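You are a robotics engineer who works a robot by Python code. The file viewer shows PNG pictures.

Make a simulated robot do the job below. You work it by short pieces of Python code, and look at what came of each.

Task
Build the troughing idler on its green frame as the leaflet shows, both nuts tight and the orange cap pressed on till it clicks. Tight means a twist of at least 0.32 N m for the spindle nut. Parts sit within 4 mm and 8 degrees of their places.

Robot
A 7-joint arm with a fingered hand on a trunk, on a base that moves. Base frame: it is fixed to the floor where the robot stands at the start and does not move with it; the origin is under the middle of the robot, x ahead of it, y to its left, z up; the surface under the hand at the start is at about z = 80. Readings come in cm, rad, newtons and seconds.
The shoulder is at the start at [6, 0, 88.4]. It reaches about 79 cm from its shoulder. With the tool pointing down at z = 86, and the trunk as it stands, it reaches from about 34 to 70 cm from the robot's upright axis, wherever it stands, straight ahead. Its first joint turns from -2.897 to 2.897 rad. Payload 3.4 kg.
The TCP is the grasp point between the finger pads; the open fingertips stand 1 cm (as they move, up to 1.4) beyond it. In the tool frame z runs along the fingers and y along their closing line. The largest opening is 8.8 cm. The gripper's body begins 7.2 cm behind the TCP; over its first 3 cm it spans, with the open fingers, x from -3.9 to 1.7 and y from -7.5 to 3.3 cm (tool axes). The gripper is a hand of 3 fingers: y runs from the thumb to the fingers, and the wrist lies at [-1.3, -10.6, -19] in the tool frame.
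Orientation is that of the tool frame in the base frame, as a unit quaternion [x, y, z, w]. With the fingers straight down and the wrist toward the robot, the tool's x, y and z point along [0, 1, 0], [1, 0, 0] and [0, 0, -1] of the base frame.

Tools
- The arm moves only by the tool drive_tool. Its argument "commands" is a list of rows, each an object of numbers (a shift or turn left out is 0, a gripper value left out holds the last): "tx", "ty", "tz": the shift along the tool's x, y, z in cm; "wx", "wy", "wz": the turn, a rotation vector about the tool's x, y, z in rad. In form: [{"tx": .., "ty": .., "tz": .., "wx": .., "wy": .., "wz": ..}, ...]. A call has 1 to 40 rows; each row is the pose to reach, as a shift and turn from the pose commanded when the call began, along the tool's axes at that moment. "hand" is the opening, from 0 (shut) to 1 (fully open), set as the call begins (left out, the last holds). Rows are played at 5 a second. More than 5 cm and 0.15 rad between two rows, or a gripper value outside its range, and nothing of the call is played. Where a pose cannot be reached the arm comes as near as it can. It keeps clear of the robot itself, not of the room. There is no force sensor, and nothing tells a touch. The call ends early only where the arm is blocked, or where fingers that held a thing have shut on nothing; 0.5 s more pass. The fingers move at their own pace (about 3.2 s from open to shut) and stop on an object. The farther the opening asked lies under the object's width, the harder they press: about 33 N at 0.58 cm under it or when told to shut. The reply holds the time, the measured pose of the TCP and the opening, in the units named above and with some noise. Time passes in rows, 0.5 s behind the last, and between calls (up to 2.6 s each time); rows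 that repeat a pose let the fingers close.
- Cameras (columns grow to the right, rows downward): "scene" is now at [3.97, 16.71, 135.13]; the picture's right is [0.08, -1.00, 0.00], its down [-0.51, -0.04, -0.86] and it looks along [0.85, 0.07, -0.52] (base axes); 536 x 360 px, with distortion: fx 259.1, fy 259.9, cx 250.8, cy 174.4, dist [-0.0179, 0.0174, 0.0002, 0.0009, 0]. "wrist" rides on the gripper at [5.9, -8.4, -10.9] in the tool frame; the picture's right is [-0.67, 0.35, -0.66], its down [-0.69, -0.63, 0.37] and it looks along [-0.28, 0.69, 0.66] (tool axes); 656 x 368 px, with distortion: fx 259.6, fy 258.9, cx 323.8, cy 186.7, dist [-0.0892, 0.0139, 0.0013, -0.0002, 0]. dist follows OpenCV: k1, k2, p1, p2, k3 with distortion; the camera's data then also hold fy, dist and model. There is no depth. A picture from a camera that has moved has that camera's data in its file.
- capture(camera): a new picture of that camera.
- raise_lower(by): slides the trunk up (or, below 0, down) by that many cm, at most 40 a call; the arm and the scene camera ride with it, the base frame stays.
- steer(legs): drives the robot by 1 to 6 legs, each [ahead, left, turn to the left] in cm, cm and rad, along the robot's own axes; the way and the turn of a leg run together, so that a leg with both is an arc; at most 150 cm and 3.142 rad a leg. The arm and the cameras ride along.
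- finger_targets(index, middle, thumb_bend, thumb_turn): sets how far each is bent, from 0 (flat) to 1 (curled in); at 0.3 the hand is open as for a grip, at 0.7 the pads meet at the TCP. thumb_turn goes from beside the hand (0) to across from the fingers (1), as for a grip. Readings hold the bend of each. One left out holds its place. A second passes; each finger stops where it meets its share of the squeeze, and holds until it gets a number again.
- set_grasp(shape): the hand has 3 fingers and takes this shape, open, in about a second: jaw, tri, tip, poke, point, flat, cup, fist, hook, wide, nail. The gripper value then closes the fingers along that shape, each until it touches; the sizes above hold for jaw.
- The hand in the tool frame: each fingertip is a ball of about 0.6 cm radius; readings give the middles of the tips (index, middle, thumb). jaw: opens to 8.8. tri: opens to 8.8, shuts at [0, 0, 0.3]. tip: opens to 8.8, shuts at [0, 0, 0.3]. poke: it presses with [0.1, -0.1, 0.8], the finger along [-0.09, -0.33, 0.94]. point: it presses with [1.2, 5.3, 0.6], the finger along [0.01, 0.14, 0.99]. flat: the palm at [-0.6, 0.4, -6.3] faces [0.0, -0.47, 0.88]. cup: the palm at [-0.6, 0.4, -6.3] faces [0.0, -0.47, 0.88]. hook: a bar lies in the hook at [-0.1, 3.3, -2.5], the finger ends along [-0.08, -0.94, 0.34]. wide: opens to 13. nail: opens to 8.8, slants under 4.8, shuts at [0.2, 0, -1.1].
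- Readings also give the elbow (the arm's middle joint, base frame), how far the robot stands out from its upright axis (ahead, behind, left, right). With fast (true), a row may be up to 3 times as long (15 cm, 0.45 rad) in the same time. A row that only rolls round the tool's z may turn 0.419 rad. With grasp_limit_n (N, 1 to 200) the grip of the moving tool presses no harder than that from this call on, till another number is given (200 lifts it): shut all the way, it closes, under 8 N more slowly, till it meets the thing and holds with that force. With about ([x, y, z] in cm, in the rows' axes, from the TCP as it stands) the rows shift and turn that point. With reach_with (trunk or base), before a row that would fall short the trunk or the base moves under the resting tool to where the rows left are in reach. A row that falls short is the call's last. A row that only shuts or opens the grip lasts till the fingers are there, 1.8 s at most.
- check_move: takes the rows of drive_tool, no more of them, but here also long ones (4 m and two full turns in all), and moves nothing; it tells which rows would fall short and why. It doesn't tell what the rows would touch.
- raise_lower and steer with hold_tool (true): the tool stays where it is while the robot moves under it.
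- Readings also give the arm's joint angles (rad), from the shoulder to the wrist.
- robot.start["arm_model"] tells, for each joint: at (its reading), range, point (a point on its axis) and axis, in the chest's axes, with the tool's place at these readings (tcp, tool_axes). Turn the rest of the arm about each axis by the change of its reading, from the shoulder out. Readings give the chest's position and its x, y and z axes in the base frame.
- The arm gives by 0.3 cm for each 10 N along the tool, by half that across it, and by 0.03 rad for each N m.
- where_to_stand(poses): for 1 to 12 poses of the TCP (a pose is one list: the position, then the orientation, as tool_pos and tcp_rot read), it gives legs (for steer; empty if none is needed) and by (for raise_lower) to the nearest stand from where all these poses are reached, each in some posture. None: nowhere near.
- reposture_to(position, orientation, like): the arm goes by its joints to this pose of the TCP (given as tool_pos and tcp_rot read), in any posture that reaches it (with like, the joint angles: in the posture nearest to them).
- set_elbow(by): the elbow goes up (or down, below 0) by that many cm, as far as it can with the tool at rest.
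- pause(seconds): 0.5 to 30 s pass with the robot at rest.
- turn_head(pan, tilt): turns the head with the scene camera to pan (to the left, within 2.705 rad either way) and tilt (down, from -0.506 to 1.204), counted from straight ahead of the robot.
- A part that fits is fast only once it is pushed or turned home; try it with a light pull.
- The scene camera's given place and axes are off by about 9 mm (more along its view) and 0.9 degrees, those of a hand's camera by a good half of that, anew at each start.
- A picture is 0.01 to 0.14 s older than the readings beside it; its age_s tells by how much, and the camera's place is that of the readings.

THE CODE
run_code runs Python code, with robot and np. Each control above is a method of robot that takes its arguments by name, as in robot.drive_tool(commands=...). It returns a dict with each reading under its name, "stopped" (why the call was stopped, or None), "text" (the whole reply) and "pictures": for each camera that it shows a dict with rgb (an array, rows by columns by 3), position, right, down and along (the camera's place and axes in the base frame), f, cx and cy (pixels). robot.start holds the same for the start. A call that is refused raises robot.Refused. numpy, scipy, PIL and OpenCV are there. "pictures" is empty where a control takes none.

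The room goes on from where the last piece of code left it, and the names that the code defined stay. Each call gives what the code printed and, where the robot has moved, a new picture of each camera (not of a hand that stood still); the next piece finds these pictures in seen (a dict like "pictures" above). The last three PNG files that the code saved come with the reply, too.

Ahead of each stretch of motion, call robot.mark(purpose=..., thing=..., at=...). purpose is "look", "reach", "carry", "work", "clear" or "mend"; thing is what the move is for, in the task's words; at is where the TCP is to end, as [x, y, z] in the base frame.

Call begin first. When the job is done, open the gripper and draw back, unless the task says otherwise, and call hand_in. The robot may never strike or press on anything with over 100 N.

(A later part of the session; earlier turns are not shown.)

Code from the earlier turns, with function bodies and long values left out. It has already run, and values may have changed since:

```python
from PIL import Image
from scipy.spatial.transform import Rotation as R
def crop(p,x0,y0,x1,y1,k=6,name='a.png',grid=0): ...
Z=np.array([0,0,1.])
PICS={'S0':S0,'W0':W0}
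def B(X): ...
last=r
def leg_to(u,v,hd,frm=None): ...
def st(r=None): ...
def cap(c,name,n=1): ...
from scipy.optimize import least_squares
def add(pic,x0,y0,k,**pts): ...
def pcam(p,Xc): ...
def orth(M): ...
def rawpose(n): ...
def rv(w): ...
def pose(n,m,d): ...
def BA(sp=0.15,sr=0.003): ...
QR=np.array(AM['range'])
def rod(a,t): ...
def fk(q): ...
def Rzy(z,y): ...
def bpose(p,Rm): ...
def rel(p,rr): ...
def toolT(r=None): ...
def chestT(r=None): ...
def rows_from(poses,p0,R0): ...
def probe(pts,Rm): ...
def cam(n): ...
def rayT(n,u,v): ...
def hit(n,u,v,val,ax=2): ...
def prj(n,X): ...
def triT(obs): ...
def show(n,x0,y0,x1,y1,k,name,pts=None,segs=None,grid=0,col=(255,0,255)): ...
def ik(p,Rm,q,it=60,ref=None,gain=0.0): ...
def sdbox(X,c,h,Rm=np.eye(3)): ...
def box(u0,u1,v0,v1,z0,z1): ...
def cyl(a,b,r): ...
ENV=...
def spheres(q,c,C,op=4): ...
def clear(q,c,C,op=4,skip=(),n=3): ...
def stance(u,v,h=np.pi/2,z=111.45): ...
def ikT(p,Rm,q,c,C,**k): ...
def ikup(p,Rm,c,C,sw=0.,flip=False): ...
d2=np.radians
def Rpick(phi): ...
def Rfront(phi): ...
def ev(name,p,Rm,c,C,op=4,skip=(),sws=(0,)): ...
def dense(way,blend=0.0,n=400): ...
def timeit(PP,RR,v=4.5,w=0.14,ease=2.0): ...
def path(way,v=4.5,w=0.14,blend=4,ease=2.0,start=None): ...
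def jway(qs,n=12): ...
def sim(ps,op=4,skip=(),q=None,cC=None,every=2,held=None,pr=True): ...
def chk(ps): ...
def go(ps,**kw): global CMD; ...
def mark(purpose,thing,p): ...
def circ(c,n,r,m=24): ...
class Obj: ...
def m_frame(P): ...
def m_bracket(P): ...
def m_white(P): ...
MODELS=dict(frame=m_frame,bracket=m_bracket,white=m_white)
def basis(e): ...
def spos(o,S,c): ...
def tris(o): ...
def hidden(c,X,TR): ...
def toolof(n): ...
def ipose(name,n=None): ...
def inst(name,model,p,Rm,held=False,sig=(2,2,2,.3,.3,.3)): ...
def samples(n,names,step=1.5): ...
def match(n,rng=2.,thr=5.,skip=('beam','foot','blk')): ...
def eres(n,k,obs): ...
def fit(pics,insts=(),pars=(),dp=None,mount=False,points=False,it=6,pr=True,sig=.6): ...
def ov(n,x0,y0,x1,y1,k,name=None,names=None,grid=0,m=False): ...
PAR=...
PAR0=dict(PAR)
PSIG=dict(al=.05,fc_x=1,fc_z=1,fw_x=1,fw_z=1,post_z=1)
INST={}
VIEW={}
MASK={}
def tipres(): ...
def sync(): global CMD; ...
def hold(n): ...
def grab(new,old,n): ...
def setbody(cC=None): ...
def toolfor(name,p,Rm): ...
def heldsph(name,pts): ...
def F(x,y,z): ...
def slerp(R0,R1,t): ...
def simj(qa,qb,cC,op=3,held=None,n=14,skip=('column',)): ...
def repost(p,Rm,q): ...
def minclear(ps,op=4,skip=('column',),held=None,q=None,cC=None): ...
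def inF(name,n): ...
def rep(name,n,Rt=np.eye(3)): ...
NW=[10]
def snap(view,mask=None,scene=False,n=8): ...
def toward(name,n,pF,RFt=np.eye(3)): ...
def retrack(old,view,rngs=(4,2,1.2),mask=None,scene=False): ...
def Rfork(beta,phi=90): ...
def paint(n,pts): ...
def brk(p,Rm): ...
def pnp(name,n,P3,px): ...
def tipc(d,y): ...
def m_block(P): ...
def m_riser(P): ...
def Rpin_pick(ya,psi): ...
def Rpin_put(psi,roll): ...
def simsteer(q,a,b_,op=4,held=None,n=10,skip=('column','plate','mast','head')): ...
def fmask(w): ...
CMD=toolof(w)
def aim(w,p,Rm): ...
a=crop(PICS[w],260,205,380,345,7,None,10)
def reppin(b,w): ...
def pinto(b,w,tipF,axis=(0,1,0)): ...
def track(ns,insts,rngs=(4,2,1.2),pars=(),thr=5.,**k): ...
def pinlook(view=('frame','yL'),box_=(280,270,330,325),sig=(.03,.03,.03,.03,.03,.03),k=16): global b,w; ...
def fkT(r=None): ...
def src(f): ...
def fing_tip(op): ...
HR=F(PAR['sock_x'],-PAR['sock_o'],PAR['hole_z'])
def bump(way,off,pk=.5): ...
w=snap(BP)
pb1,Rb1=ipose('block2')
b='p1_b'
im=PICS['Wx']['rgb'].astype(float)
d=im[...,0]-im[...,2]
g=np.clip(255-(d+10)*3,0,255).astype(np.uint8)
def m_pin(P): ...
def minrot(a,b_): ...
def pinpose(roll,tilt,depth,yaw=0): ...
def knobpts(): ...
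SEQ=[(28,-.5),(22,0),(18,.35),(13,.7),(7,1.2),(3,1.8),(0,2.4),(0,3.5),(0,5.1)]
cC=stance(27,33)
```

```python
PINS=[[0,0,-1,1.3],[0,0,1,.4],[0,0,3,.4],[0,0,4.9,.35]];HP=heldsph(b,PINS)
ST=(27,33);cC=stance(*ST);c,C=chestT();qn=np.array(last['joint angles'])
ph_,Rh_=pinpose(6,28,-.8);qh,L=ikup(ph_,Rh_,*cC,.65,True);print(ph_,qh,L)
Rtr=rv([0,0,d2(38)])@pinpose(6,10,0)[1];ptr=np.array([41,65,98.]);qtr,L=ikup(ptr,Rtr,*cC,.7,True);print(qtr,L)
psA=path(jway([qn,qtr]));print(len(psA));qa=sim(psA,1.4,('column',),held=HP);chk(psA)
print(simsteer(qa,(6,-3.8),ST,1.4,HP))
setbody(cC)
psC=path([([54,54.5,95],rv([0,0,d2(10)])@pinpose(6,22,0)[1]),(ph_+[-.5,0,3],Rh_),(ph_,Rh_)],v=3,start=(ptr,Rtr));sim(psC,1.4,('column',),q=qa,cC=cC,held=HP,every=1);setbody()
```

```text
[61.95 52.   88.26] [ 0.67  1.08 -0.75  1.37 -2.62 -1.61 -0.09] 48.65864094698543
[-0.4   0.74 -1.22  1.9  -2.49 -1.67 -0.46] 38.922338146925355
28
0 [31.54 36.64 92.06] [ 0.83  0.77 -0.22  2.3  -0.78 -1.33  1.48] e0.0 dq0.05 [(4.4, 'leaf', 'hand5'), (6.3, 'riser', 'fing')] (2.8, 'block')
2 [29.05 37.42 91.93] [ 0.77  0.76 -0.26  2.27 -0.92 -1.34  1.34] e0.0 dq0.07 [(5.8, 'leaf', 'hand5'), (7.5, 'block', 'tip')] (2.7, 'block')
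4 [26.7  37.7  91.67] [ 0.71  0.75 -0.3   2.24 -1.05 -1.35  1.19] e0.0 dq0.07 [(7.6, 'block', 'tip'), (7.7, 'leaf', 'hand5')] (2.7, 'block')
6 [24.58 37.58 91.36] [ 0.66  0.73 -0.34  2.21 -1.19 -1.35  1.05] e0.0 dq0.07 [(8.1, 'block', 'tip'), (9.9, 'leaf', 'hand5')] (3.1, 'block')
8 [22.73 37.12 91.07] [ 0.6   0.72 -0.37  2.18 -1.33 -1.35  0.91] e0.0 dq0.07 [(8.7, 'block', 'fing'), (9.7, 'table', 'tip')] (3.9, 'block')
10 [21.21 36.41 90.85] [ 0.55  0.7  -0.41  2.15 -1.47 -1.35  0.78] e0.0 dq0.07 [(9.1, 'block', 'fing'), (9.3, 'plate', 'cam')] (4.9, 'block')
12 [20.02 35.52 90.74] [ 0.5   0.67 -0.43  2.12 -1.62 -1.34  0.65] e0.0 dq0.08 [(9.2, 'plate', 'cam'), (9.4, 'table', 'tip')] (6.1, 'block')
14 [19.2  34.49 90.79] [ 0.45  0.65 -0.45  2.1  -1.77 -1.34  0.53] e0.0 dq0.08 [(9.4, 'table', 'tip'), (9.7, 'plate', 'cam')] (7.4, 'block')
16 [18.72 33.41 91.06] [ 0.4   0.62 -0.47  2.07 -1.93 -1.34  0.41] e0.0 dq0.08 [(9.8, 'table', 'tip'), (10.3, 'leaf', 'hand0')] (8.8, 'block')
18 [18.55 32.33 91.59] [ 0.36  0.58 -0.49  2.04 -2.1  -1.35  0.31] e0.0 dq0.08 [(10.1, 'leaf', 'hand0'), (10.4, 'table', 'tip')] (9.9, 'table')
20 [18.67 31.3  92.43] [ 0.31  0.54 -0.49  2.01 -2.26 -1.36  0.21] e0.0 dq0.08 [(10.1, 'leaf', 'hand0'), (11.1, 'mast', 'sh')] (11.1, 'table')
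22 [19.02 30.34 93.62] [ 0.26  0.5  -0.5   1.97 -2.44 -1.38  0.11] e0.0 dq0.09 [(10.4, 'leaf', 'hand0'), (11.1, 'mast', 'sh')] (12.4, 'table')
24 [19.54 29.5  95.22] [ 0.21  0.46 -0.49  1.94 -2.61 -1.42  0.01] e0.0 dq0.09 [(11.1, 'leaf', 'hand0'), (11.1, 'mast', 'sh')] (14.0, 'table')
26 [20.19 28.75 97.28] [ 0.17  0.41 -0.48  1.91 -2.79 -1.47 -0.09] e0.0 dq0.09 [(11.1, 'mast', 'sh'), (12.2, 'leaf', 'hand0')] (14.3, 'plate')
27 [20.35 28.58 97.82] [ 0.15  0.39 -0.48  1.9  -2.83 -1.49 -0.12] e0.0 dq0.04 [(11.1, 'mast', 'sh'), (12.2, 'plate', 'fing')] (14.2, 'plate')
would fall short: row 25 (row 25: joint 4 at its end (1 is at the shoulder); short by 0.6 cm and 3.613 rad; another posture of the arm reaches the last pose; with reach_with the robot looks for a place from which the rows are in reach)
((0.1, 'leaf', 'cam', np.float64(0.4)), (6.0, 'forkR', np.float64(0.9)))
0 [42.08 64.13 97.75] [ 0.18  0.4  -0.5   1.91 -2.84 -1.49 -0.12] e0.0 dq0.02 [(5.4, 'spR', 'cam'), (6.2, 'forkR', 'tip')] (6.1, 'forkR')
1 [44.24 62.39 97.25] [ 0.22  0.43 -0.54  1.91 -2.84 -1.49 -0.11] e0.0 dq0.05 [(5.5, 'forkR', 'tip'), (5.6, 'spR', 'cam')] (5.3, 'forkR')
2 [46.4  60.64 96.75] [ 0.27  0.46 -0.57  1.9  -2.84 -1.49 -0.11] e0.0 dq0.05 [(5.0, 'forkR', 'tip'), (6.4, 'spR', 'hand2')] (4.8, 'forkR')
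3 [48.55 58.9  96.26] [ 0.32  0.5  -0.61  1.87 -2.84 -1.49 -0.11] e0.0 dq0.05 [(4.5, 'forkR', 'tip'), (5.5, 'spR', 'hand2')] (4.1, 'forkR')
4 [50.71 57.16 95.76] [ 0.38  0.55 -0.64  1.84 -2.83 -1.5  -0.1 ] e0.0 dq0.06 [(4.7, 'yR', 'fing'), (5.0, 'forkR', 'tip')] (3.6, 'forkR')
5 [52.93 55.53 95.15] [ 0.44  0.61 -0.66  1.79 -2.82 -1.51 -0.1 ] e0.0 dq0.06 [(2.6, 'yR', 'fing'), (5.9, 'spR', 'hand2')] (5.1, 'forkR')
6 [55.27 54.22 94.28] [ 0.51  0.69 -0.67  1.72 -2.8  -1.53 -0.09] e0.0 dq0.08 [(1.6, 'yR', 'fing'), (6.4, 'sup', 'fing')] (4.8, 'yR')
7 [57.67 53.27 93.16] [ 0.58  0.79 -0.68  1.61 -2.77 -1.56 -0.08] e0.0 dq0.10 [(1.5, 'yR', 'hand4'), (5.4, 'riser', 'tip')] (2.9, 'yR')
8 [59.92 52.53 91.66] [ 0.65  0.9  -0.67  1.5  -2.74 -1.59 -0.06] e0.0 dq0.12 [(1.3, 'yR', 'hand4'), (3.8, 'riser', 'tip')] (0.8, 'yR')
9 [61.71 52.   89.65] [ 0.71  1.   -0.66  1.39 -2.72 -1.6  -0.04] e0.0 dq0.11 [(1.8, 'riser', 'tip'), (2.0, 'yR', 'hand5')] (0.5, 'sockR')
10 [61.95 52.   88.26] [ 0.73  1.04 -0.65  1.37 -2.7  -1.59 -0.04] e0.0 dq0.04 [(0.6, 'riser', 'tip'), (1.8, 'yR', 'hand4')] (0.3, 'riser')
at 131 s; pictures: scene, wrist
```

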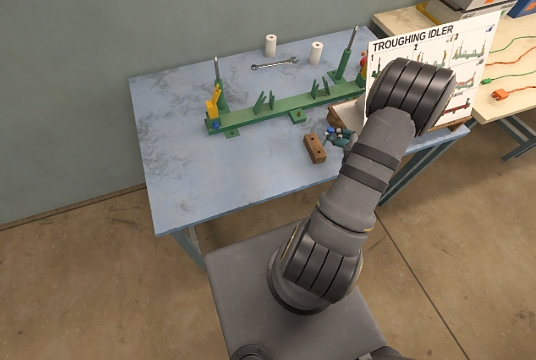

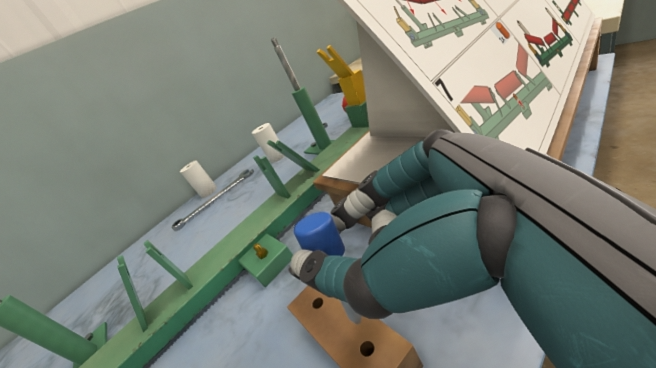

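```python
def swof(q,c,C):
    p,Rm,P,A=fk(q);sh=np.array([6.06,-.07,.03]);wv_=p+Rm@[-1.27,-10.59,-18.99];e=(wv_-sh)/np.linalg.norm(wv_-sh);up=Z-e*(Z@e);up/=np.linalg.norm(up);lf=np.cross(up,e);d=P[3]-sh;return np.arctan2(d@lf,d@up),c+C@P[3]
qtr=np.array([-.05,.55,-.48,1.85,-2.3,-1.35,0.05])
psA=path(bump(jway([qn,qtr]),[0,0,2],.3));print(len(psA));m=minclear(psA,1.4,held=HP);qa=m['q'];print(m,psA[-1][0],swof(qa,c,C));chk(psA)
print(simsteer(qa,(6,-3.8),ST,1.4,HP))
setbody(cC);p_,R_,_,_=fk(qa);ptr=cC[0]+cC[1]@p_;Rtr=cC[1]@R_;print(ptr)
way=[([50,55.5,95],slerp(Rtr,Rh_,.7)),([57,52.6,91],Rh_),(ph_+[-1,0,.6],Rh_)]
psC=path(way,v=3,start=(ptr,Rtr))
for sw in (None,.8):
    q_=qa if sw is None else ikup(ptr,Rtr,*cC,sw,True)[0];print(sw,q_,swof(q_,*cC));qe=sim(psC,1.4,('column',),q=q_,cC=cC,held=HP,every=2);print(swof(qe,*cC))
setbody()
```

```text
25
{'arm': (4.5, 'leaf', 'hand5', 0), 'held': (3.3, 'block', 0), 'e': np.float64(0.0), 'dq': np.float64(0.07), 'q': array([ 0.15,  0.51, -0.24,  1.85, -2.4 , -1.28,  0.12])} [ 9.21 39.14 94.43] (np.float64(0.11479757164123004), array([  9.7 ,  17.96, 132.38]))
would fall short: row 24 (row 24: joint 4 at its end (1 is at the shoulder); short by 0.3 cm and 3.752 rad; another posture of the arm reaches the last pose; with reach_with the robot looks for a place from which the rows are in reach)
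((2.8, 'forkL', 'tip', np.float64(0.6)), (2.5, 'forkL', np.float64(0.6)))
[29.88 75.59 94.59]
None [ 0.15  0.51 -0.24  1.85 -2.4  -1.28  0.12] (np.float64(0.11479757164123004), array([ 30.28,  54.42, 132.55]))
0 [30.93 74.55 94.61] [ 0.17  0.5  -0.25  1.87 -2.42 -1.29  0.12] e0.0 dq0.02 [(9.6, 'leaf', 'sh'), (11.0, 'spR', 'cam')] (13.3, 'table')
2 [35.1  70.38 94.7 ] [ 0.23  0.46 -0.33  1.94 -2.5  -1.34  0.1 ] e0.0 dq0.04 [(7.2, 'spR', 'cam'), (9.6, 'leaf', 'sh')] (9.3, 'forkR')
4 [39.26 66.22 94.78] [ 0.29  0.44 -0.4   1.97 -2.59 -1.38  0.08] e0.0 dq0.04 [(5.3, 'forkR', 'tip'), (5.7, 'spR', 'cam')] (4.8, 'forkR')
6 [43.43 62.06 94.87] [ 0.36  0.46 -0.48  1.97 -2.67 -1.42  0.06] e0.0 dq0.04 [(3.1, 'forkR', 'tip'), (5.8, 'spR', 'hand1')] (2.9, 'forkR')
8 [47.61 57.9  94.94] [ 0.44  0.49 -0.55  1.93 -2.75 -1.46  0.02] e0.0 dq0.04 [(3.3, 'forkR', 'tip'), (5.5, 'spR', 'hand2')] (2.7, 'forkR')
10 [52.25 54.61 93.67] [ 0.53  0.62 -0.59  1.82 -2.78 -1.49  0.  ] e0.0 dq0.08 [(2.3, 'yR', 'hand6'), (5.2, 'forkR', 'fing')] (4.6, 'forkR')
12 [57.14 52.78 90.95] [ 0.64  0.82 -0.6   1.62 -2.77 -1.52  0.01] e0.0 dq0.11 [(0.1, 'yR', 'hand4'), (3.3, 'riser', 'tip')] (2.7, 'sockR')
13 [59.66 52.19 89.55] [ 0.7   0.92 -0.59  1.5  -2.76 -1.54  0.  ] e0.0 dq0.12 [(0.7, 'yR', 'hand4'), (1.8, 'riser', 'tip')] (0.4, 'sockR')
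14 [60.95 52.   88.86] [ 0.74  0.97 -0.59  1.43 -2.76 -1.56 -0.  ] e0.0 dq0.07 [(1.1, 'riser', 'tip'), (1.4, 'yR', 'hand4')] (0.5, 'sockR')
(np.float64(0.47868127529726384), array([ 44.05,  54.88, 123.79]))
0.8 [-0.54  0.9  -1.15  1.85 -1.91 -1.7  -0.16] (np.float64(0.7996504171663732), array([ 18.8 ,  58.98, 126.47]))
0 [30.93 74.55 94.61] [-0.53  0.9  -1.16  1.87 -1.93 -1.71 -0.17] e0.0 dq0.02 [(9.7, 'leaf', 'sh'), (11.0, 'spR', 'cam')] (13.3, 'table')
2 [35.1  70.38 94.7 ] [-0.47  0.91 -1.22  1.94 -2.03 -1.74 -0.23] e0.0 dq0.05 [(7.2, 'spR', 'cam'), (9.7, 'leaf', 'sh')] (9.3, 'forkR')
4 [39.26 66.22 94.78] [-0.37  0.93 -1.27  1.97 -2.12 -1.76 -0.29] e0.0 dq0.05 [(5.3, 'forkR', 'tip'), (5.7, 'spR', 'cam')] (4.8, 'forkR')
6 [43.43 62.06 94.87] [-0.25  0.97 -1.3   1.97 -2.21 -1.78 -0.36] e0.0 dq0.06 [(3.1, 'forkR', 'tip'), (5.8, 'spR', 'hand1')] (2.9, 'forkR')
8 [47.61 57.9  94.94] [-0.1   1.02 -1.32  1.93 -2.29 -1.78 -0.41] e0.0 dq0.08 [(3.3, 'forkR', 'tip'), (5.5, 'spR', 'hand2')] (2.7, 'forkR')
10 [52.25 54.61 93.67] [ 0.08  1.11 -1.29  1.82 -2.31 -1.78 -0.42] e0.0 dq0.10 [(2.3, 'yR', 'hand6'), (5.2, 'forkR', 'fing')] (4.6, 'forkR')
12 [57.14 52.78 90.95] [ 0.27  1.24 -1.23  1.62 -2.29 -1.78 -0.35] e0.0 dq0.11 [(0.1, 'yR', 'hand4'), (3.3, 'riser', 'tip')] (2.7, 'sockR')
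13 [59.66 52.19 89.55] [ 0.37  1.3  -1.2   1.5  -2.27 -1.78 -0.33] e0.0 dq0.12 [(0.7, 'yR', 'hand4'), (1.8, 'riser', 'tip')] (0.4, 'sockR')
14 [60.95 52.   88.86] [ 0.42  1.33 -1.19  1.43 -2.26 -1.79 -0.32] e0.0 dq0.07 [(1.1, 'riser', 'tip'), (1.4, 'yR', 'hand4')] (0.5, 'sockR')
(np.float64(1.1322610538611102), array([ 40.51,  61.08, 116.42]))
at 131 s; pictures: scene, wrist
```

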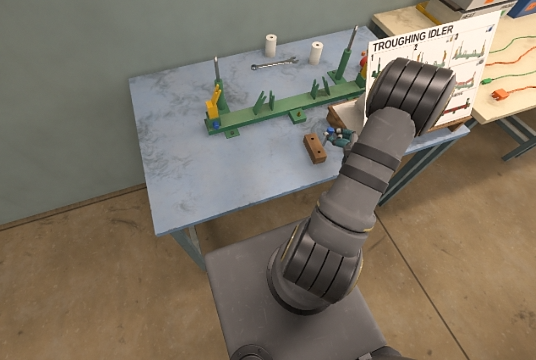

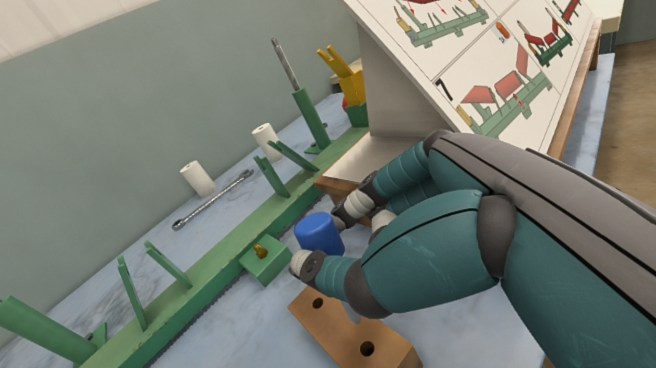

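```python
def rows_from(ps,p0,R0):
    out=[];pv=np.zeros(3)
    for p,Rm in ps:
        t=R0.T@(np.array(p)-p0);v_=R.from_matrix(R0.T@Rm).as_rotvec();a=np.linalg.norm(v_)
        if a>1:
            alt=v_*(1-2*np.pi/a)
            if np.linalg.norm(alt-pv)<np.linalg.norm(v_-pv): v_=alt
        pv=v_;out.append(dict(zip(('tx','ty','tz','wx','wy','wz'),[float(x) for x in np.r_[t,v_]])))
    return out
qtr=np.array([-.05,.46,-.48,1.85,-2.3,-1.35,0.05])
psA=path(bump(jway([qn,qtr]),[0,0,2],.3));print(len(psA));m=minclear(psA,1.4,held=HP);qa=m['q'];print(m,psA[-1][0],swof(qa,c,C));chk(psA)
print(simsteer(qa,(6,-3.8),ST,1.4,HP))
setbody(cC);p_,R_,_,_=fk(qa);ptr=cC[0]+cC[1]@p_;Rtr=cC[1]@R_;print(ptr)
ph_,Rh_=pinpose(6,24,-.6);R15=pinpose(6,14,0)[1]
way=[([47,56.5,96],slerp(Rtr,R15,.7)),([56,51.8,91.5],R15),(ph_+[0,-.3,1.5],Rh_)]
psC=path(way,v=3,start=(ptr,Rtr))
for sw in (None,.3):
    q_=qa if sw is None else ikup(ptr,Rtr,*cC,sw,True)[0];print(sw,q_,swof(q_,*cC));qe=sim(psC,1.4,('column',),q=q_,cC=cC,held=HP,every=2);print(swof(qe,*cC))
    print(minclear([pinpose(6,*a) for a in SEQ],1.4,('column','riser','sockR','yR'),q=qe,cC=cC))
setbody()
```

```text
26
{'arm': (4.5, 'leaf', 'hand5', 0), 'held': (3.4, 'block', 0), 'e': np.float64(0.0), 'dq': np.float64(0.07), 'q': array([ 0.17,  0.43, -0.22,  1.85, -2.39, -1.29,  0.11])} [ 9.14 40.51 97.77] (np.float64(0.09059896021596384), array([  9.59,  16.09, 133.64]))
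every row is in reach
((6.1, 'forkL', 'tip', np.float64(0.5)), (5.8, 'forkL', np.float64(0.5)))
[29.82 76.96 97.93]
None [ 0.17  0.43 -0.22  1.85 -2.39 -1.29  0.11] (np.float64(0.09059896021596384), array([ 30.16,  52.55, 133.81]))
0 [30.76 75.84 97.82] [ 0.18  0.41 -0.24  1.88 -2.41 -1.29  0.1 ] e0.0 dq0.03 [(9.6, 'leaf', 'sh'), (11.1, 'mast', 'sh')] (15.0, 'wh1')
2 [34.52 71.36 97.4 ] [ 0.25  0.35 -0.3   1.99 -2.47 -1.31  0.07] e0.0 dq0.05 [(8.4, 'spR', 'cam'), (9.6, 'leaf', 'sh')] (11.5, 'forkR')
4 [38.27 66.89 96.98] [ 0.31  0.31 -0.38  2.05 -2.55 -1.33  0.03] e0.0 dq0.04 [(7.4, 'spR', 'cam'), (7.6, 'forkR', 'tip')] (6.9, 'forkR')
6 [42.03 62.41 96.56] [ 0.39  0.31 -0.45  2.09 -2.63 -1.36 -0.02] e0.0 dq0.04 [(4.8, 'forkR', 'tip'), (8.2, 'yR', 'cam')] (4.5, 'forkR')
8 [45.86 58.02 96.03] [ 0.48  0.34 -0.53  2.08 -2.7  -1.38 -0.08] e0.0 dq0.04 [(4.3, 'forkR', 'tip'), (7.5, 'leaf', 'cam')] (4.0, 'forkR')
10 [50.36 54.74 94.32] [ 0.58  0.47 -0.58  1.98 -2.72 -1.4  -0.14] e0.0 dq0.08 [(4.7, 'yR', 'hand6'), (4.8, 'forkR', 'tip')] (3.6, 'forkR')
12 [55.21 52.47 91.96] [ 0.68  0.65 -0.59  1.82 -2.71 -1.42 -0.17] e0.0 dq0.10 [(3.2, 'yR', 'hand4'), (4.0, 'leaf', 'hand0')] (3.8, 'riser')
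14 [60.57 51.71 89.79] [ 0.76  0.89 -0.59  1.52 -2.72 -1.52 -0.1 ] e0.0 dq0.17 [(1.8, 'riser', 'tip'), (2.5, 'yR', 'hand4')] (0.8, 'sockR')
15 [61.95 51.68 89.27] [ 0.78  0.96 -0.59  1.42 -2.73 -1.56 -0.07] e0.0 dq0.10 [(1.3, 'riser', 'tip'), (2.8, 'yR', 'hand4')] (0.7, 'sockR')
(np.float64(0.476932676155322), array([ 44.59,  54.07, 124.05]))
{'arm': (1.2, 'beam', 'tip', 8), 'held': (99,), 'e': np.float64(0.0), 'dq': np.float64(0.09), 'q': array([ 0.93,  0.97, -0.42,  1.45, -2.5 , -1.42, -0.33])}
0.3 [-0.19  0.5  -0.65  1.85 -2.23 -1.4   0.01] (np.float64(0.2995850551078838), array([ 26.27,  54.13, 132.98]))
0 [30.76 75.84 97.82] [-0.18  0.49 -0.67  1.88 -2.25 -1.4  -0.  ] e0.0 dq0.03 [(9.6, 'leaf', 'sh'), (11.1, 'mast', 'sh')] (15.0, 'wh1')
2 [34.52 71.36 97.4 ] [-0.14  0.43 -0.74  1.99 -2.33 -1.41 -0.04] e0.0 dq0.05 [(8.4, 'spR', 'cam'), (9.6, 'leaf', 'sh')] (11.5, 'forkR')
4 [38.27 66.89 96.98] [-0.08  0.41 -0.82  2.05 -2.41 -1.42 -0.09] e0.0 dq0.04 [(7.4, 'spR', 'cam'), (7.6, 'forkR', 'tip')] (6.9, 'forkR')
6 [42.03 62.41 96.56] [ 0.01  0.42 -0.89  2.09 -2.49 -1.44 -0.15] e0.0 dq0.04 [(4.8, 'forkR', 'tip'), (8.2, 'yR', 'cam')] (4.5, 'forkR')
8 [45.86 58.02 96.03] [ 0.12  0.47 -0.95  2.08 -2.55 -1.46 -0.22] e0.0 dq0.06 [(4.3, 'forkR', 'tip'), (7.5, 'leaf', 'cam')] (4.0, 'forkR')
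10 [50.36 54.74 94.32] [ 0.28  0.62 -0.95  1.98 -2.54 -1.49 -0.3 ] e0.0 dq0.09 [(4.7, 'yR', 'hand6'), (4.8, 'forkR', 'tip')] (3.6, 'forkR')
12 [55.21 52.47 91.96] [ 0.44  0.8  -0.91  1.82 -2.51 -1.51 -0.33] e0.0 dq0.09 [(3.2, 'yR', 'hand4'), (4.0, 'leaf', 'hand0')] (3.8, 'riser')
14 [60.57 51.71 89.79] [ 0.58  1.02 -0.88  1.52 -2.51 -1.61 -0.25] e0.0 dq0.17 [(1.8, 'riser', 'tip'), (2.5, 'yR', 'hand4')] (0.8, 'sockR')
15 [61.95 51.68 89.27] [ 0.62  1.09 -0.87  1.42 -2.52 -1.64 -0.21] e0.0 dq0.10 [(1.3, 'riser', 'tip'), (2.8, 'yR', 'hand4')] (0.7, 'sockR')
(np.float64(0.7436114005155035), array([ 43.13,  57.19, 121.65]))
{'arm': (1.2, 'beam', 'tip', 8), 'held': (99,), 'e': np.float64(0.0), 'dq': np.float64(0.08), 'q': array([ 0.75,  1.06, -0.7 ,  1.45, -2.29, -1.52, -0.45])}
at 131 s; pictures: scene, wrist
```

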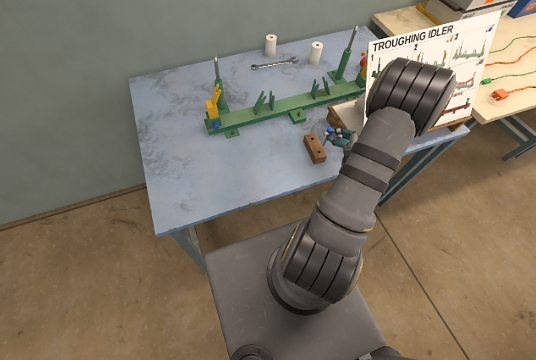

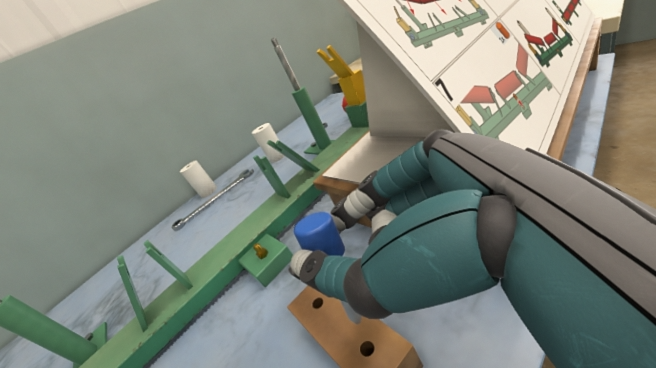

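```python
mark('carry','right blue pin',HR-[0,.8,0])
go(psA)
pinlook(('frame','yL'),(285,205,375,330),sig=(.05,.05,.05,.04,.04,.04),k=6);HP=heldsph(b,PINS)
print(simsteer(np.array(last['joint angles']),(6,-3.8),ST,1.4,HP))
```

```text
!! ["joints allow a turn about the tool's z of: [1.745, -3.142]"]
stop None | tcpT [ 9.06 40.57 98.  ] open 0.65 | robotT [ 6.01 -3.76] 1.577 chest z 111.29 | q [0.157, 0.422, -0.232, 1.847, -2.396, -1.293, 0.115] t 137.2
  err [-0.08  0.06  0.23] deg [ 0.   -0.24  0.12] elbow [  9.49  15.93 133.97] tips [[0.52, 0.1, -0.04], [-0.66, -0.12, -5.06], [-0.4, -0.48, 0.07]]
W48/p1_48 n5 0.53; W48/frame n34 0.16;
p1_48 [-0.47 -0.13  0.18] rot [0.12 1.1  1.02] sd [0.05 0.05 0.05 2.29 1.65 1.75]
shoulder [-23.15 -18.87  18.02] tip [-24.83 -14.38  18.42] axis [-0.35  0.93  0.08] | in hand [ 0.59  0.11 -0.19] [-0.92 -0.2   0.33]
((6.3, 'forkL', 'tip', np.float64(0.5)), (6.0, 'forkL', np.float64(0.5)))
at 137 s; pictures: scene, wrist, a.png
```

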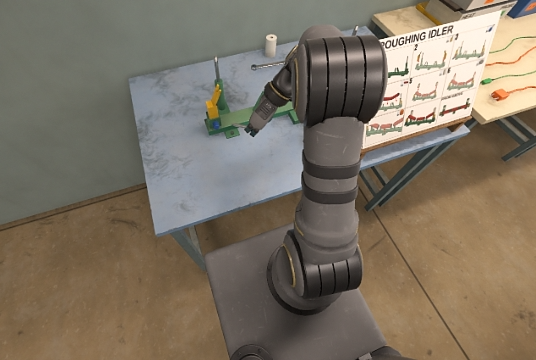

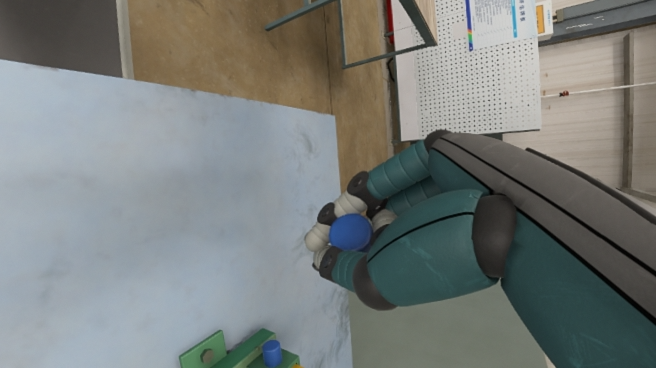

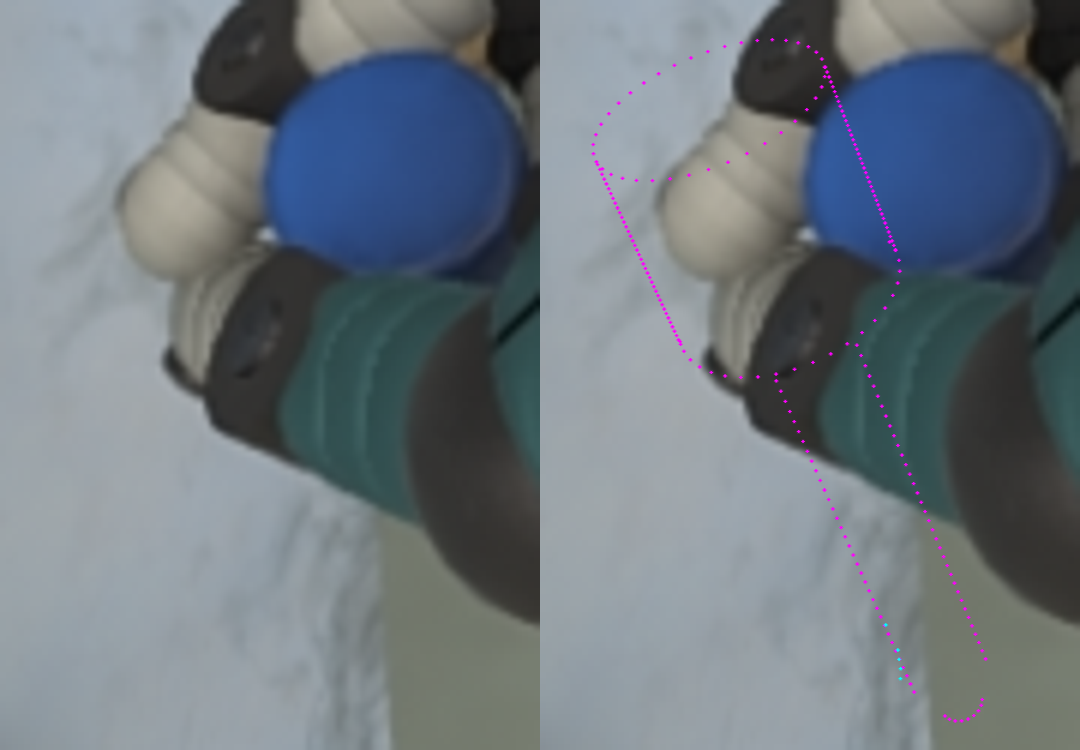

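```python
cap('scene','S48',16);cap('wrist','Wx',16)
crop(PICS['Wx'],295,185,405,295,9,'a.png',10);crop(PICS['S48'],225,95,285,155,15,'b.png',10)
print(last['bend'],last['opening'])
```

```text
[0.73, 1.0, 0.67, 1.0] 0.65
at 137 s; pictures: a.png, b.png
```

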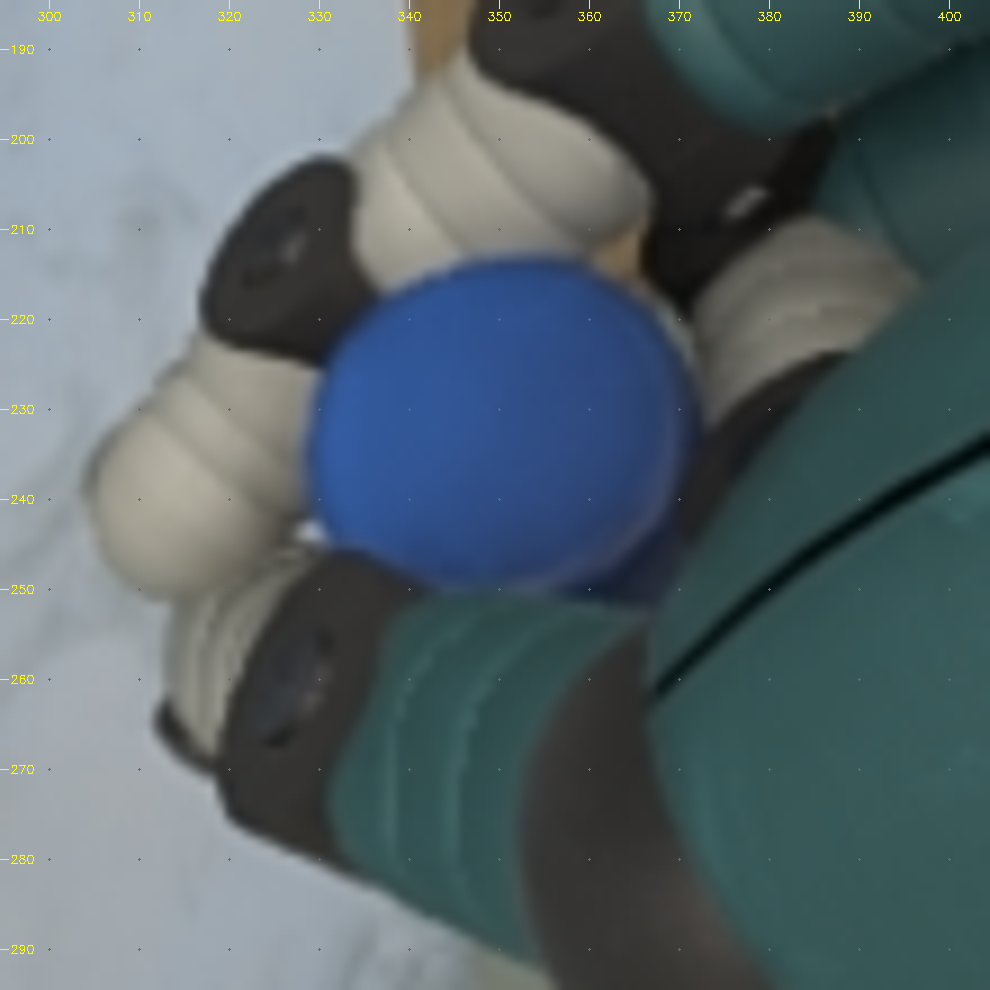

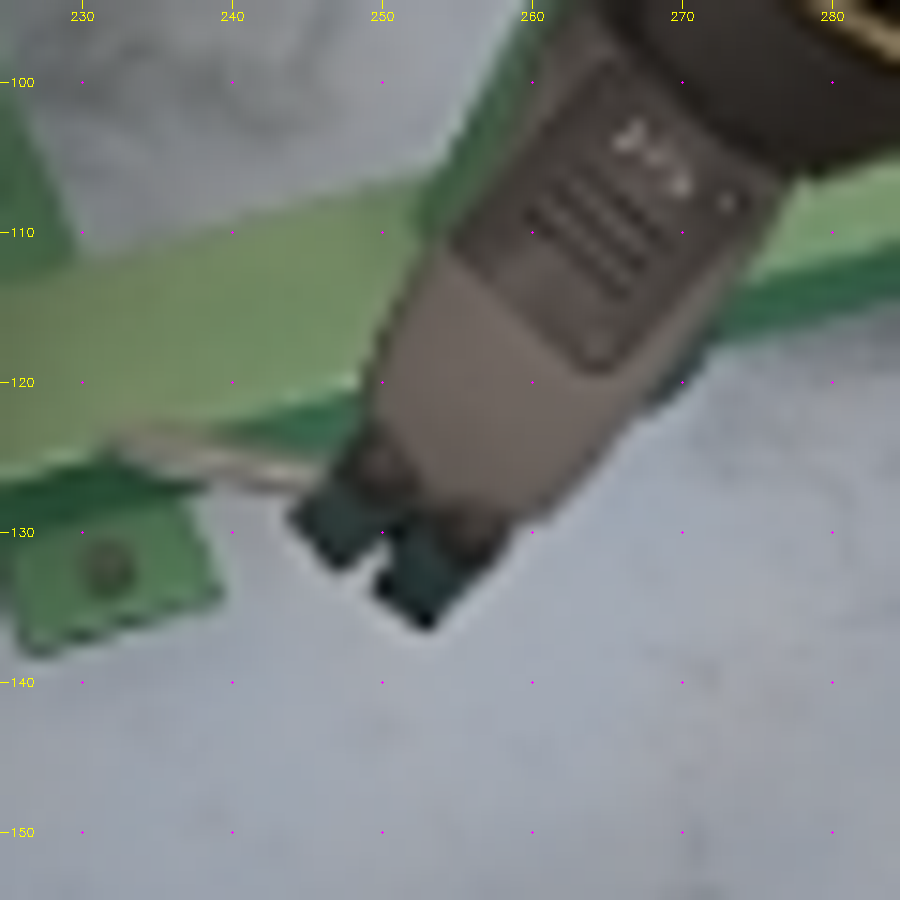

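```python
PICS[w]=PICS['Wx'];VIEW['S48']=['frame','yL','wh1','pinL'];MASK['S48']=[[(243,128),(249,119),(262,92),(290,50),(305,25),(390,30),(380,300),(270,300),(300,130),(262,128),(253,138)]]
VIEW[w]=['frame','pinL'];track([w,'S48'],[],(3,2,1.2))
inst('p1_c','pin',[-.4,.3,-1.2],Rzy([-.78,.37,.6],[0,1,0]),True,sig=(.5,.5,.5,.3,.3,.3));b='p1_c'
def f(x):
    INST[b]['x'][:]=x;p,Rm=ipose(b,w);p2,R2=ipose(b,'S48');a=np.linspace(0,6.28,40);E=prj(w,p+np.c_[.985*np.cos(a),.985*np.sin(a),-2+0*a]@Rm.T)
    sh=prj('S48',p2+R2[:,2]*1.2)
    return np.r_[E.min(0)-[328.7,213],E.max(0)-[371,251],prj('S48',p2+R2[:,2]*5.1)-[231.3,123.5],sh[1]-(123.5+(sh[0]-231.3)*.235),x*.05]
o=least_squares(f,np.zeros(6));print(f(o.x).round(1));reppin(b,w)
PM=[[(312,262),(318,250),(328,244),(340,249),(364,250),(370,240),(400,210),(440,200),(440,345),(370,320),(318,275)]]
MASK[w]=PM;VIEW[w]+=[b];VIEW['S48']+=[b]
track([w,'S48'],[b],(2,1.2,1.2),thr=2.5);reppin(b,w)
Image.fromarray(np.hstack([ov(w,300,190,400,290,7,m=True),ov('S48',220,100,270,150,14,m=True)])).save('a.png')
```

```text
W48/frame n34 0.19; W48/pinL n43 0.67; S48/frame n74 0.16; S48/yL n13 0.24; S48/wh1 n37 0.19; S48/pinL n15 0.43;
[-0.2  0.1  0.2 -0.1 -0.1 -0.1  0.1 -0.1  0.   0.   0.  -0.   0. ]
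shoulder [-24.12 -18.89  19.17] tip [-27.28 -15.42  18.1 ] axis [-0.66  0.72 -0.22] | in hand [-0.52  0.41 -1.39] [-0.8   0.19  0.57]
W48/frame n34 0.19; W48/pinL n43 0.67; W48/p1_c n27 0.24; S48/frame n74 0.14; S48/yL n13 0.27; S48/wh1 n38 0.17; S48/pinL n15 0.49; S48/p1_c n13 0.32;
p1_c [-1.27  0.52 -1.06] rot [-3.42 -1.61  8.73] sd [0.1  0.1  0.14 4.75 2.89 2.62]
W48/frame n34 0.19; W48/pinL n43 0.67; W48/p1_c n25 0.27; S48/frame n74 0.14; S48/yL n13 0.27; S48/wh1 n38 0.17; S48/pinL n15 0.50; S48/p1_c n13 0.24;
p1_c [-1.21  0.49 -1.17] rot [ 6.84 -6.95 -0.45] sd [0.11 0.11 0.16 4.14 2.2  3.54]
shoulder [-23.82 -19.16  19.48] tip [-27.37 -16.02  18.64] axis [-0.74  0.65 -0.17] | in hand [-0.29  0.15 -1.76] [-0.81  0.29  0.52]
at 137 s; pictures: a.png
```

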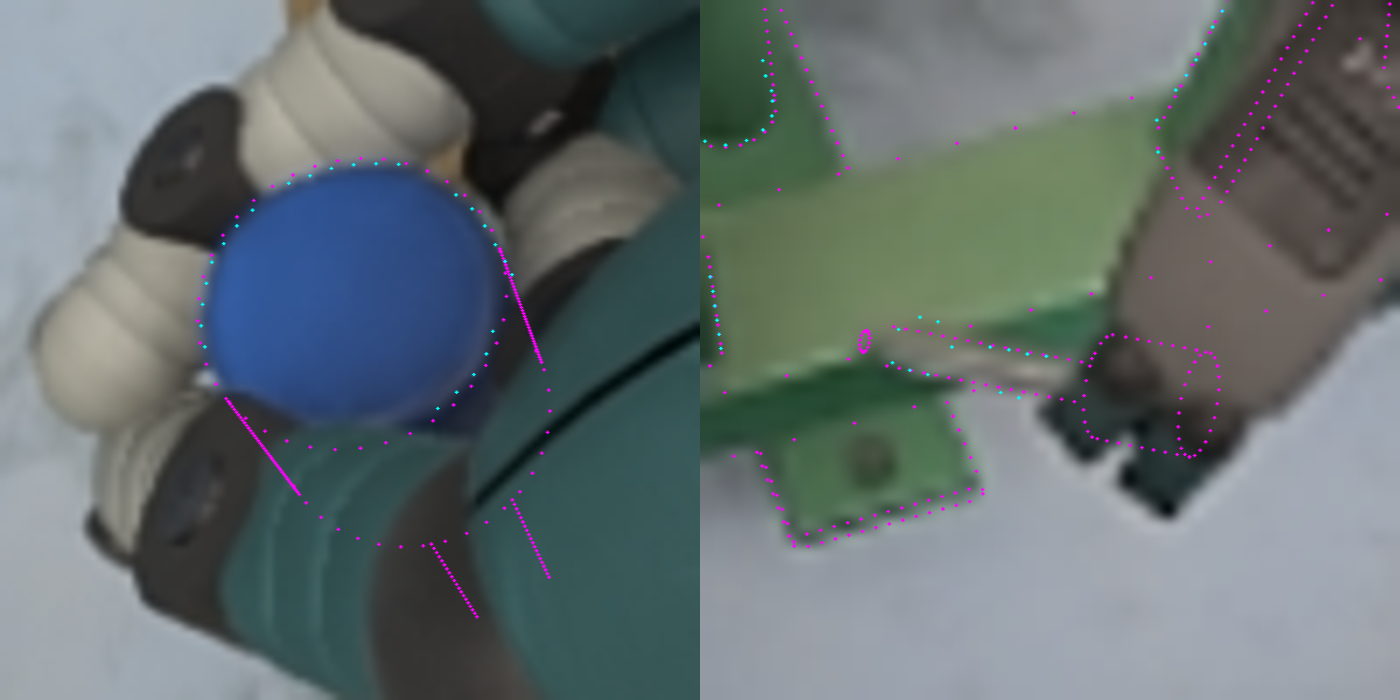

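```python
o=least_squares(f,np.zeros(6));reppin(b,w)
pt,Rt=toolof('W47');segs=[]
for psi in (50,56,62,68):
    ax=np.array([-np.sin(d2(psi)),0,np.cos(d2(psi))]);k0=np.array([.15,-.04,.3])
    segs+= [[pt+Rt@(k0+ax*.8),pt+Rt@(k0+ax*5.9)],circ(pt+Rt@(k0+ax*5.6),Rt@ax,.38)]
show('W47',280,200,380,330,7,'a.png',segs=segs)
cC=stance(*ST);setbody(cC)
SEQ=[(28,-.5),(22,0.1),(18,.5),(13,.8),(7,1.3),(4,1.9),(2.5,2.6),(1.5,3.5),(0,5.1)]
for psi in (56,60,64):
  for roll in (3,8):
    out=[];fi=[]
    for tl,dp_ in SEQ:
        Rt_=rv([-d2(tl),0,0]);Rm=Rt_@Rpin_put(psi,roll);ax=Rt_@[0,1,0];p=HR+ax*(dp_-5.1-.7)-Rm@[.15,0,.3]
        q,L=ikup(p,Rm,*cC,.5,True);X,r_,nm=spheres(q,*cC,1.4);isf=np.array([a in('tip','fing') for a in nm]);ds={k:f_(X)-r_ for k,f_ in ENV.items() if k!='column'}
        fi.append(round(float(min(d[isf].min() for d in ds.values())),2));out.append(min((round(float(d[~isf].min()),1),k,np.array(nm)[~isf][d[~isf].argmin()].item(),dp_) for k,d in ds.items()))
    print(psi,roll,fi,sorted(out)[:2])
setbody()
```

```text
shoulder [-24.11 -18.9   19.18] tip [-27.27 -15.42  18.14] axis [-0.66  0.72 -0.22] | in hand [-0.51  0.4  -1.4 ] [-0.8   0.19  0.57]
56 3 [1.13, 1.06, 0.89, 0.67, 0.21, 0.48, 1.09, 1.33, 0.05] [(-1.2, 'sup', 'hand0', 1.9), (-1.2, 'sup', 'hand0', 2.6)]
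56 8 [1.03, 0.9, 0.77, 0.41, 0.04, 0.43, 0.96, 1.08, 0.05] [(-1.2, 'leaf', 'fore', 1.9), (-1.0, 'leaf', 'fore', 2.6)]
60 3 [1.13, 1.15, 0.98, 0.84, 0.41, 0.67, 1.26, 1.32, 0.05] [(-0.5, 'sup', 'hand0', 1.9), (-0.4, 'sup', 'hand0', 2.6)]
60 8 [1.03, 0.98, 0.86, 0.59, 0.24, 0.6, 1.23, 1.29, 0.01] [(-0.3, 'leaf', 'fore', 1.9), (-0.1, 'leaf', 'fore', 2.6)]
64 3 [1.13, 1.16, 1.07, 0.97, 0.61, 0.86, 1.44, 1.13, -0.05] [(0.5, 'leaf', 'fore', 1.9), (0.5, 'sup', 'hand0', 2.6)]
64 8 [1.03, 1.07, 0.95, 0.76, 0.44, 0.78, 1.4, 1.1, -0.11] [(0.7, 'leaf', 'fore', 1.9), (0.9, 'leaf', 'fore', 1.3)]
at 137 s; pictures: a.png
```

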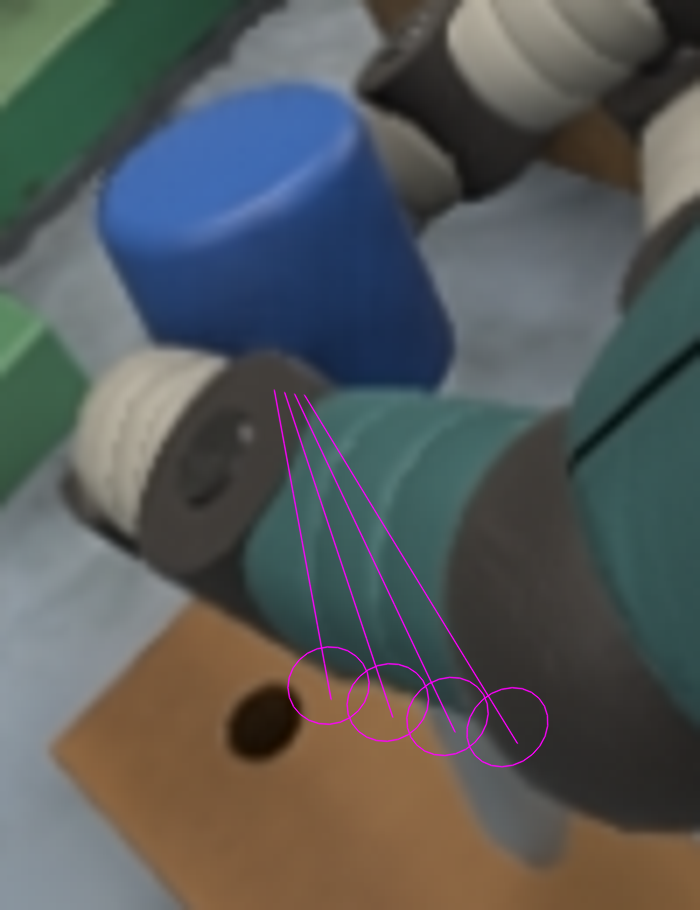

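```python
HP=heldsph(b,PINS)
yv=CMD[1][:,1];hd=np.arctan2(-yv[1],-yv[0]);print(np.degrees(hd))
Rs=rv([0,0,hd])@Rpin_put(71,0);ps_=np.array([8.5,41,80.9])
ps=path([(ps_,Rs)],v=2.5,ease=3);sim(ps,1,('column',),held=HP);chk(ps)
mark('mend','right blue pin',ps_)
go(ps)
w=snap(['frame','yL','pinL'],scene=True);track([w],[]);print(toolof(w)[0]);reppin(b,w)
crop(PICS[w],280,185,420,325,7,'a.png',10);a=prj('S%d'%NW[0],ps_).astype(int);crop(PICS['S%d'%NW[0]],a[0]-30,a[1]-30,a[0]+30,a[1]+30,12,'b.png')
```

```text
31.705588755382834
0 [ 9.11 40.53 96.96] [ 0.16  0.45 -0.23  1.85 -2.38 -1.28  0.1 ] e0.0 dq0.03 [(11.1, 'mast', 'sh'), (15.9, 'table', 'tip')] (13.3, 'yL')
2 [ 8.96 40.65 92.95] [ 0.17  0.56 -0.21  1.83 -2.35 -1.23  0.05] e0.0 dq0.07 [(11.1, 'mast', 'sh'), (11.9, 'table', 'tip')] (12.7, 'table')
4 [ 8.77 40.79 88.13] [ 0.18  0.71 -0.19  1.79 -2.32 -1.18  0.  ] e0.0 dq0.07 [(7.1, 'table', 'tip'), (11.1, 'mast', 'sh')] (7.8, 'table')
6 [ 8.59 40.93 83.31] [ 0.2   0.86 -0.17  1.71 -2.29 -1.14 -0.03] e0.0 dq0.08 [(2.3, 'table', 'tip'), (9.2, 'block', 'cam')] (2.8, 'table')
7 [ 8.53 40.98 81.7 ] [ 0.2   0.92 -0.17  1.68 -2.28 -1.13 -0.03] e0.0 dq0.05 [(0.7, 'table', 'tip'), (8.0, 'block', 'cam')] (1.2, 'table')
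8 [ 8.5 41.  80.9] [ 0.2   0.94 -0.16  1.66 -2.28 -1.13 -0.04] e0.0 dq0.03 [(-0.1, 'table', 'tip'), (7.5, 'block', 'cam')] (0.4, 'table')
every row is in reach
!! ["joints allow a turn about the tool's z of: [6.283, -3.491]"]
stop None | tcpT [ 8.16 41.06 81.01] open 0.73 | robotT [ 6.01 -3.76] 1.577 chest z 111.29 | q [0.188, 0.941, -0.173, 1.663, -2.269, -1.133, -0.035] t 139.5
  err [-0.34  0.06  0.11] deg [-0.19  0.03  0.12] elbow [ 11.44  25.16 123.92] tips [[0.26, 0.1, 0.03], [-0.68, -0.07, -5.03], [-0.5, -0.3, 0.0]]
Traceback (most recent call last):
  File "code118", line 7, in <module>
    w=snap(['frame','yL','pinL'],scene=True);track([w],[]);print(toolof(w)[0]);reppin(b,w)
                                             ~~~~~^^^^^^^^
  File "code82", line 7, in track
    for n in ns: match(n,rng,thr)
                 ~~~~~^^^^^^^^^^^
ValueError: need at least one array to concatenate
at 139 s; pictures: scene, wrist
```

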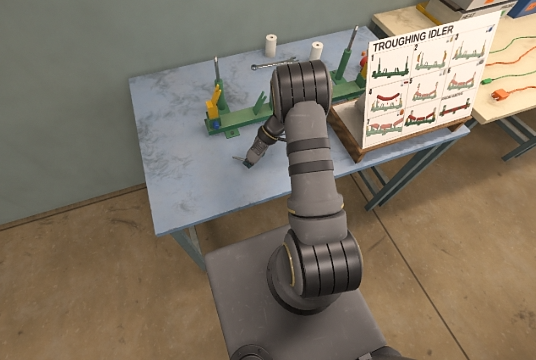

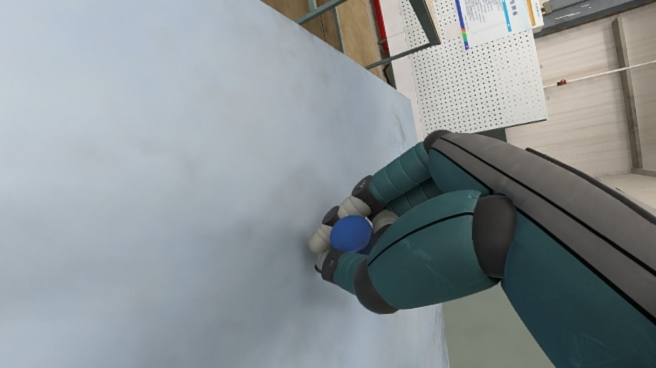

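```python
go([(CMD[0]+[0,0,.1],CMD[1])]*6,hand=.38)
w=snap(['frame','yL','pinL','block2','wh1'],scene=True,n=12);sn='S%d'%NW[0]
crop(PICS[w],260,185,400,325,7,'a.png',10);a=prj(sn,ps_).astype(int);crop(PICS[sn],a[0]-30,a[1]-30,a[0]+30,a[1]+30,14,'b.png',10)
```

```text
!! ["joints allow a turn about the tool's z of: [6.283, -3.316]"]
stop None | tcpT [ 8.24 40.96 81.05] open 3.48 | robotT [ 6.01 -3.76] 1.577 chest z 111.29 | q [0.188, 0.939, -0.173, 1.663, -2.271, -1.136, -0.033] t 142.0
  err [-0.26 -0.04  0.05] deg [-0.19  0.03  0.12] elbow [ 11.29  25.18 124.11] tips [[-0.02, 2.28, 0.32], [-0.71, -0.24, -3.96], [-0.05, -2.27, 0.26]]
at 142 s; pictures: scene, wrist, a.png, b.png
```

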